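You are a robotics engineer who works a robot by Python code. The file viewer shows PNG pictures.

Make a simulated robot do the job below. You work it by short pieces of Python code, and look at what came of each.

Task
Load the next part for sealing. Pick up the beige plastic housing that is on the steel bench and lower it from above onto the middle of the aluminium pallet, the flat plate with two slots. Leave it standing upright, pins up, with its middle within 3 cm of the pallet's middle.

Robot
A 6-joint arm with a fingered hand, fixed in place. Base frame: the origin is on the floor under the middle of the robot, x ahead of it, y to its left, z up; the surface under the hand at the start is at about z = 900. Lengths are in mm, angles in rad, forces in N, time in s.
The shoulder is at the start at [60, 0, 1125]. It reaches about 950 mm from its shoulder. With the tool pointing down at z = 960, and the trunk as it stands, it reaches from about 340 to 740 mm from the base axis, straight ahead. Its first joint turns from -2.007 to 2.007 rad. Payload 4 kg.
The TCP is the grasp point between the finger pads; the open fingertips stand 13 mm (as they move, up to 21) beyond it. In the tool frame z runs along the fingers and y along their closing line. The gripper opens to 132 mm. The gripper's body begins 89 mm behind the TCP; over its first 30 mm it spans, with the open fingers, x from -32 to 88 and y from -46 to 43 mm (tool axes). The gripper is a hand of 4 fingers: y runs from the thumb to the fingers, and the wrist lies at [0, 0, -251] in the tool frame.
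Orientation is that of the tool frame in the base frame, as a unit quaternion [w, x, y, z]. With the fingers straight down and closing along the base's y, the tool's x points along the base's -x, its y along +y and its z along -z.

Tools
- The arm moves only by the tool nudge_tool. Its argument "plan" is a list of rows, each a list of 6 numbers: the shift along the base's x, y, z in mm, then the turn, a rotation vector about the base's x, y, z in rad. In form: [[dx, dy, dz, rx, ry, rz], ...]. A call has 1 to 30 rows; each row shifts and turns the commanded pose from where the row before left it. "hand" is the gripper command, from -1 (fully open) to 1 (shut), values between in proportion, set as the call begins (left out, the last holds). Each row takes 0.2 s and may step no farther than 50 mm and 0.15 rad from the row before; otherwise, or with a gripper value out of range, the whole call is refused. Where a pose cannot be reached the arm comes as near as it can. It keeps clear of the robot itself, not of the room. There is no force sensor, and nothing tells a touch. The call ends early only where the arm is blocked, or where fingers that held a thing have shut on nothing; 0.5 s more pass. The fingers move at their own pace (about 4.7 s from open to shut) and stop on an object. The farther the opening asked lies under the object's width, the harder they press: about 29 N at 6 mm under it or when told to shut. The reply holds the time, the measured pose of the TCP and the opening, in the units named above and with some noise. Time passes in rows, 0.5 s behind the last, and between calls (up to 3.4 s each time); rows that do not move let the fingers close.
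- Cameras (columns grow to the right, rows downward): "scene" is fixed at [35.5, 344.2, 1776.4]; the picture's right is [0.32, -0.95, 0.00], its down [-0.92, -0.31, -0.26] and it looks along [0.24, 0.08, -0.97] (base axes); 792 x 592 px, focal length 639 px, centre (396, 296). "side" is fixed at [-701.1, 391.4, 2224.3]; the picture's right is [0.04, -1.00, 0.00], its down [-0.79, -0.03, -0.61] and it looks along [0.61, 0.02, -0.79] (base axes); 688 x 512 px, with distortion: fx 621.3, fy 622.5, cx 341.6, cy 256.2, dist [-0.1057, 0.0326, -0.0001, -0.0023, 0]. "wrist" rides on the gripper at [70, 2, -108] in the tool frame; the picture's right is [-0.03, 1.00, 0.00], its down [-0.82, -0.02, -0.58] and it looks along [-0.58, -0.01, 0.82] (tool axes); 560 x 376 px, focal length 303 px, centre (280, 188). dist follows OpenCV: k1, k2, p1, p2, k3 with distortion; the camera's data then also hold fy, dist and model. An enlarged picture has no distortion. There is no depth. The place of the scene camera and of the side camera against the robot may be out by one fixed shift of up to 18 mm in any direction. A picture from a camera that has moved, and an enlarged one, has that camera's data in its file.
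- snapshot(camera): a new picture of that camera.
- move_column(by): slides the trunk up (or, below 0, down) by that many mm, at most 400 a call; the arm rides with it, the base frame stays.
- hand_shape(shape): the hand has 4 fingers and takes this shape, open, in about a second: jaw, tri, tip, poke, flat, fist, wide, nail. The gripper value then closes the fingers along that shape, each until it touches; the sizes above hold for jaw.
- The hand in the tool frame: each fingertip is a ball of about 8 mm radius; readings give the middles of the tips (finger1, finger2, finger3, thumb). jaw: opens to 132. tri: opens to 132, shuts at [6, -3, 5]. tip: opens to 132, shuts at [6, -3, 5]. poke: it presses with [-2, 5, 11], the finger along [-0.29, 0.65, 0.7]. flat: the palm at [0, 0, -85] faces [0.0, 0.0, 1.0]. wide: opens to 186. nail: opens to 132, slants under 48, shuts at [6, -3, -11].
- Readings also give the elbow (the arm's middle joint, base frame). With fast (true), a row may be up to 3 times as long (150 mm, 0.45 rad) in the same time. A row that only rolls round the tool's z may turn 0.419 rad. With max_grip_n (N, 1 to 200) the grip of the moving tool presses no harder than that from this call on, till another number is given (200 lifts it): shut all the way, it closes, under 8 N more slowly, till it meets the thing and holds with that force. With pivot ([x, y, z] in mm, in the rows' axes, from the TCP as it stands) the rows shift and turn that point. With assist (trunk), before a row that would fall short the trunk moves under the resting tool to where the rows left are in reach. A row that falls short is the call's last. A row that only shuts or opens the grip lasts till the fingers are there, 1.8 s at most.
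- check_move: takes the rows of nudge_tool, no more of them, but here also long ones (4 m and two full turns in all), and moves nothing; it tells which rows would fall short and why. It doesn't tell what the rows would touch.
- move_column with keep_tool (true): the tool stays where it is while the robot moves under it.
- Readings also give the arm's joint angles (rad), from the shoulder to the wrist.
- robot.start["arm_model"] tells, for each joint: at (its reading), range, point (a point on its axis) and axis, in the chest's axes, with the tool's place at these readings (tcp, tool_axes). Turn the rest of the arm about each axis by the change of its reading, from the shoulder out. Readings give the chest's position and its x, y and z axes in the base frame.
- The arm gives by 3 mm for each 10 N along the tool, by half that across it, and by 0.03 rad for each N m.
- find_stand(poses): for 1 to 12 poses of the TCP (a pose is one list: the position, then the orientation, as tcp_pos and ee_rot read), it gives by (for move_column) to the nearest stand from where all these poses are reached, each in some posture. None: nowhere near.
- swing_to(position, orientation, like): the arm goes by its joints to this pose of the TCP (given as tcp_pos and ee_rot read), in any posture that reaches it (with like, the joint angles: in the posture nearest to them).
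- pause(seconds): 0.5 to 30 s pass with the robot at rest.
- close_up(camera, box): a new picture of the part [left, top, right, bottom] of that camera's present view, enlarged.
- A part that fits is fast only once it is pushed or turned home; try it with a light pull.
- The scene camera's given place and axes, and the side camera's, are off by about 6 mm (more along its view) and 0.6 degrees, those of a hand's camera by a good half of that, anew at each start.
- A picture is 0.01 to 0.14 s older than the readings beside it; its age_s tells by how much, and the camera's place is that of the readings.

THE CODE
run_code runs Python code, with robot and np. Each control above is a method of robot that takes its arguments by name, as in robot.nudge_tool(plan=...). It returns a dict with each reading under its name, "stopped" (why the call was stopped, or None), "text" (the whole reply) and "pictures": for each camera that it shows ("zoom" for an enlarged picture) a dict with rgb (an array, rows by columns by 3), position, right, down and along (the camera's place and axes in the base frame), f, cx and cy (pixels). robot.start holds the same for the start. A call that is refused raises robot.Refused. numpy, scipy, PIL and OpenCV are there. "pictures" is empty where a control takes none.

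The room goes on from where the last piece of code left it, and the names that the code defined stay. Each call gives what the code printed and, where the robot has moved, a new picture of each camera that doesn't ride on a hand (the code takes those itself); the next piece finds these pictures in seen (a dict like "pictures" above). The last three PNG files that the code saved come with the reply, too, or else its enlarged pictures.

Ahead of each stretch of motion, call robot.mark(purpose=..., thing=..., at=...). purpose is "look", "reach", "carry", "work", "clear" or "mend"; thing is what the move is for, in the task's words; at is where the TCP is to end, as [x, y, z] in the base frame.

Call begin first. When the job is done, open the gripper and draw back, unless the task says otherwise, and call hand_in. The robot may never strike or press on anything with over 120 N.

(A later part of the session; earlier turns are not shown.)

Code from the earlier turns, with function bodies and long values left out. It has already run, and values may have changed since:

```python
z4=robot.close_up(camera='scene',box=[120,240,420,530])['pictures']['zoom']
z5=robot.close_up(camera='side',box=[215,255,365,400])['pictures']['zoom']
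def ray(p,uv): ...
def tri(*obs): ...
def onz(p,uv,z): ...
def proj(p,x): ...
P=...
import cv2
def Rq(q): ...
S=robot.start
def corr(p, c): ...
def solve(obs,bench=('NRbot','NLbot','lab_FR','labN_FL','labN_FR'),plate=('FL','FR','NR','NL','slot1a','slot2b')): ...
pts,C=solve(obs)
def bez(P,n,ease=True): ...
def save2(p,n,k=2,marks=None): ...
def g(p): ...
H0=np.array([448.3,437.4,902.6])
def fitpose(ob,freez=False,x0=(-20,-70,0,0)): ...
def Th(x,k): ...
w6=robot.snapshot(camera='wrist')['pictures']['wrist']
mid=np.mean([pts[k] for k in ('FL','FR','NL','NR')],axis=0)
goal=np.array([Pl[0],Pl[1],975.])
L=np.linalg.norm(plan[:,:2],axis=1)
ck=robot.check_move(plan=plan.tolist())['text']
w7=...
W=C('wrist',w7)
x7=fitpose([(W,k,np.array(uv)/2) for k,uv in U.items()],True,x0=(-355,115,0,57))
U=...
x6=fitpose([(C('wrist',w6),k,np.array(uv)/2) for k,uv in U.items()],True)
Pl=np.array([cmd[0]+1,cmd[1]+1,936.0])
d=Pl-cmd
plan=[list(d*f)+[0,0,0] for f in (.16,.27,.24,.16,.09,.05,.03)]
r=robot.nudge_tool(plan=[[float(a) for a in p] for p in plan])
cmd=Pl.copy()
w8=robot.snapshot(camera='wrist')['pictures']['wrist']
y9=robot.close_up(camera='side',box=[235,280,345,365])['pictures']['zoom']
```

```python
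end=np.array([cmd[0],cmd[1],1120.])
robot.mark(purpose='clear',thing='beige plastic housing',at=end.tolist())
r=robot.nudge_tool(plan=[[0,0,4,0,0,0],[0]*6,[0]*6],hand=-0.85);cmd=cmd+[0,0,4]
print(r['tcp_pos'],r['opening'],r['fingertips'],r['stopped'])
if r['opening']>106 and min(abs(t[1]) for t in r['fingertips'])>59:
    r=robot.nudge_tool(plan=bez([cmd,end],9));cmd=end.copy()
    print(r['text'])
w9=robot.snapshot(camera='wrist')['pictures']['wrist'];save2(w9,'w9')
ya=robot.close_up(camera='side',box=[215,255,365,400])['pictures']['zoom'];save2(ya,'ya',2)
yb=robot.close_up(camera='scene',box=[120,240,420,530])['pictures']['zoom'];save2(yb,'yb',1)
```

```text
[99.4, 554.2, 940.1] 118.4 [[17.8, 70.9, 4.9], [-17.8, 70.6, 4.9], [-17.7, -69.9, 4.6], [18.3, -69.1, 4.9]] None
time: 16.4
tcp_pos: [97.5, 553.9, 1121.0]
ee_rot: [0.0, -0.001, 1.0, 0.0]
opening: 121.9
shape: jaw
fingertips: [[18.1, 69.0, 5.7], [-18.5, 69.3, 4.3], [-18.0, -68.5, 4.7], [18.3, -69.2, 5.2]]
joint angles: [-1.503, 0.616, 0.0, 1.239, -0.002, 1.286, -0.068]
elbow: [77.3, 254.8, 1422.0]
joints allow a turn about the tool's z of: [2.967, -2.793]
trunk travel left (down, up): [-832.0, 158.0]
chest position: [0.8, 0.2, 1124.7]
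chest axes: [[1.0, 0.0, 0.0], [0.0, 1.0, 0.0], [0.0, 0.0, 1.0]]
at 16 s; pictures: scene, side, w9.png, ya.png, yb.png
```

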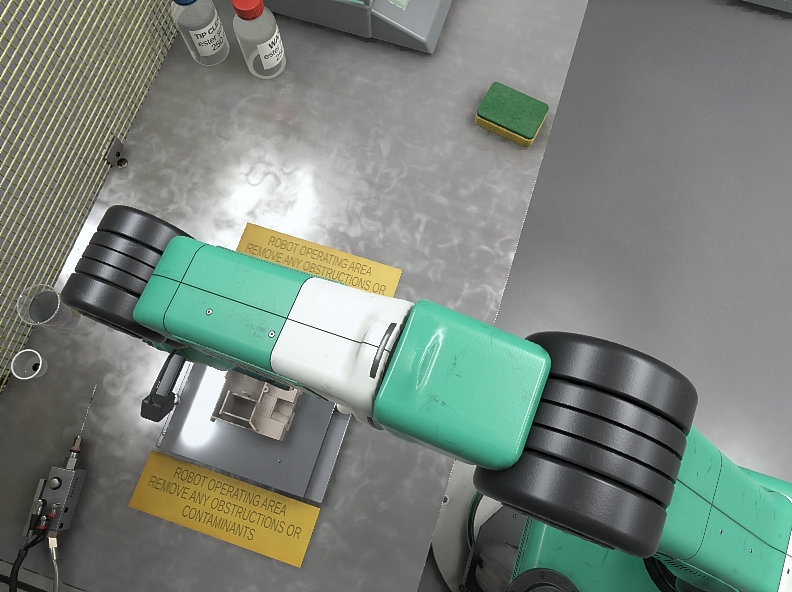

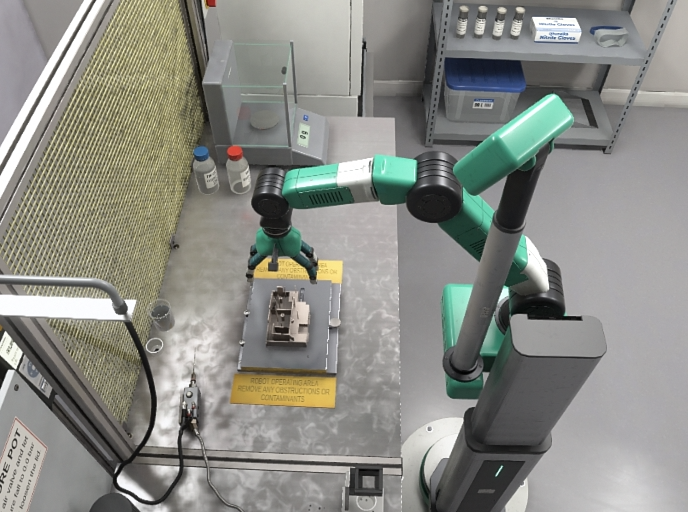

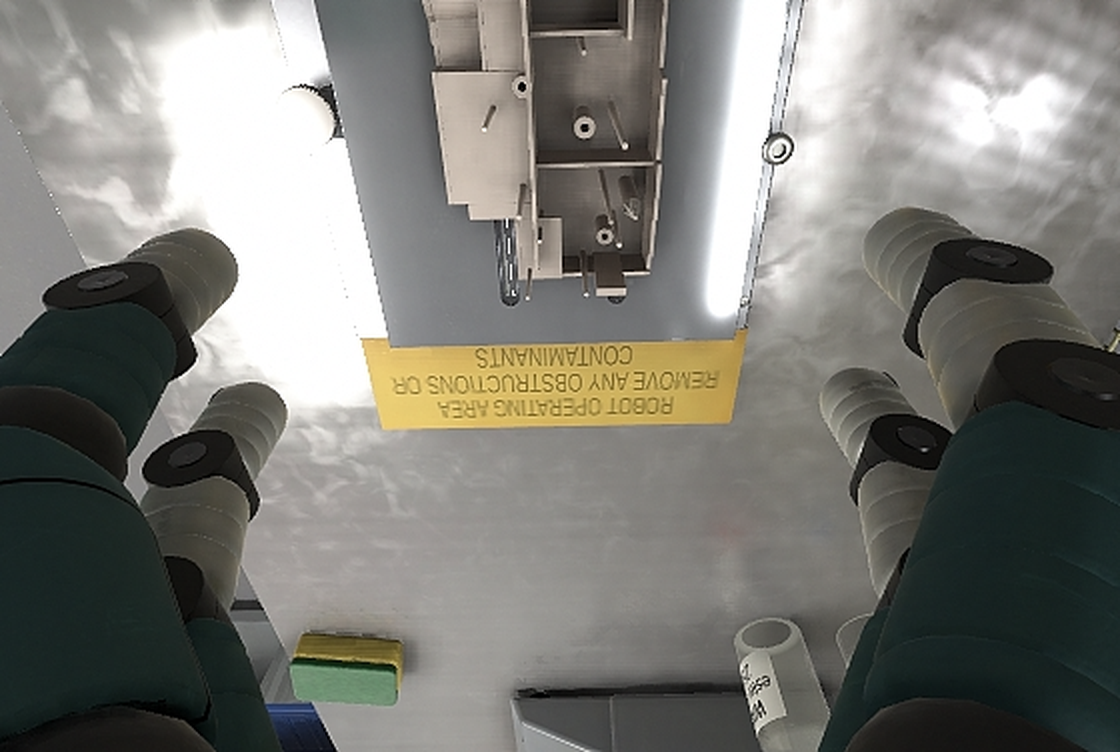

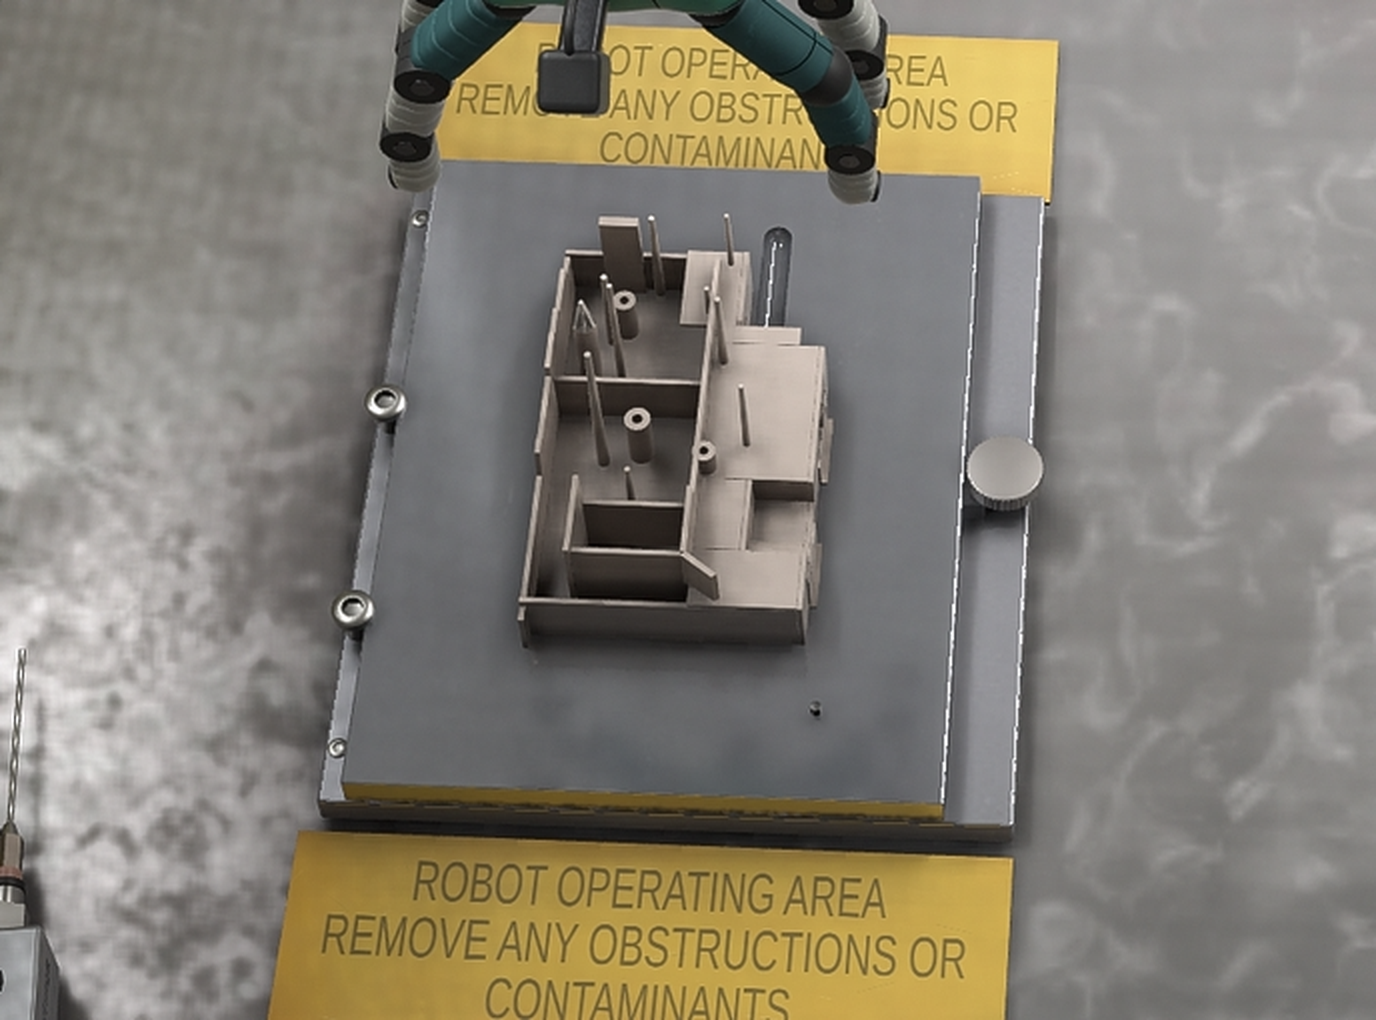

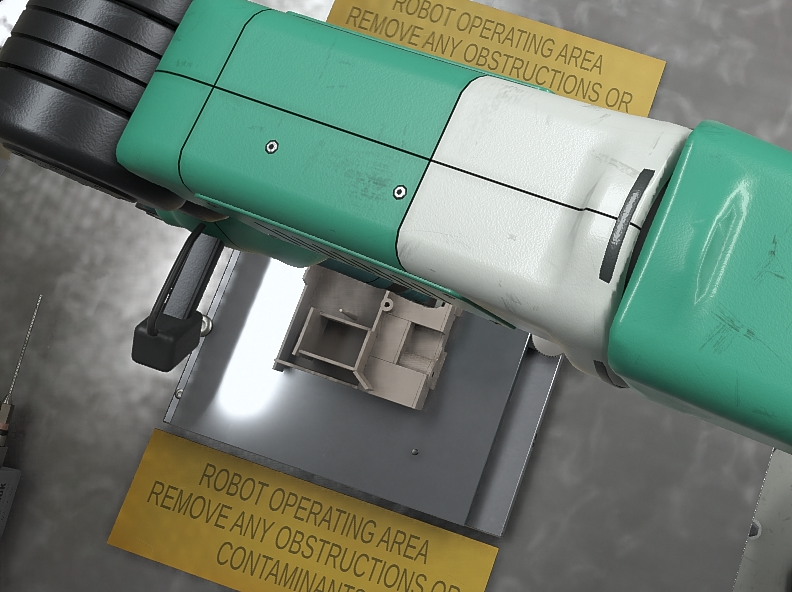

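```python
U={'A':(637,418),'B':(624,300),'C':(704,451),'D':(741,386),'E':(587,353),'G':(727,215),'platFR':(826,347),'FLtop':(566,251),'NLtop':(519,598),'NRbot':(804,643)}
xf=fitpose([(C('side',ya),k,np.array(uv)/2) for k,uv in U.items()]+[(C('scene',yb),'C',(388,305)),(C('scene',yb),'NLtop',(275,359))],True,x0=(-355,115,0,21))
print('housing base middle',H0+xf[[0,1,3]],'pallet',mid)
yc=robot.close_up(camera='side',box=[215,255,365,400])['pictures']['zoom']
print(cv2.phaseCorrelate(g(ya)[110:330,250:420],g(yc)[110:330,250:420]))
print('at set-down',onz(C('side',y9),(716/2,475/2),955),'now',onz(C('side',ya),(704/2,451/2),955))
```

```text
shift [-353.7  112.2   24.9] yaw -0.0052 rms 0.37
housing base middle [ 94.6 549.6 927.5] pallet [ 93.  552.2 923.4]
((-0.007659747186679056, 0.49888599688375734), 0.9980446797123662)
at set-down [ 79.4 539.2 955. ] now [ 79.7 539.6 955. ]
at 16 s; pictures: 055_zoom.png
```

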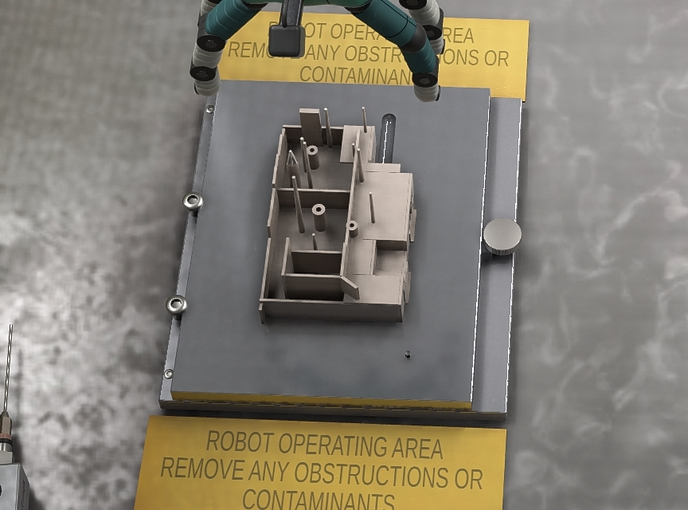

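Request:
hand_in()

```text
Handed in.
```

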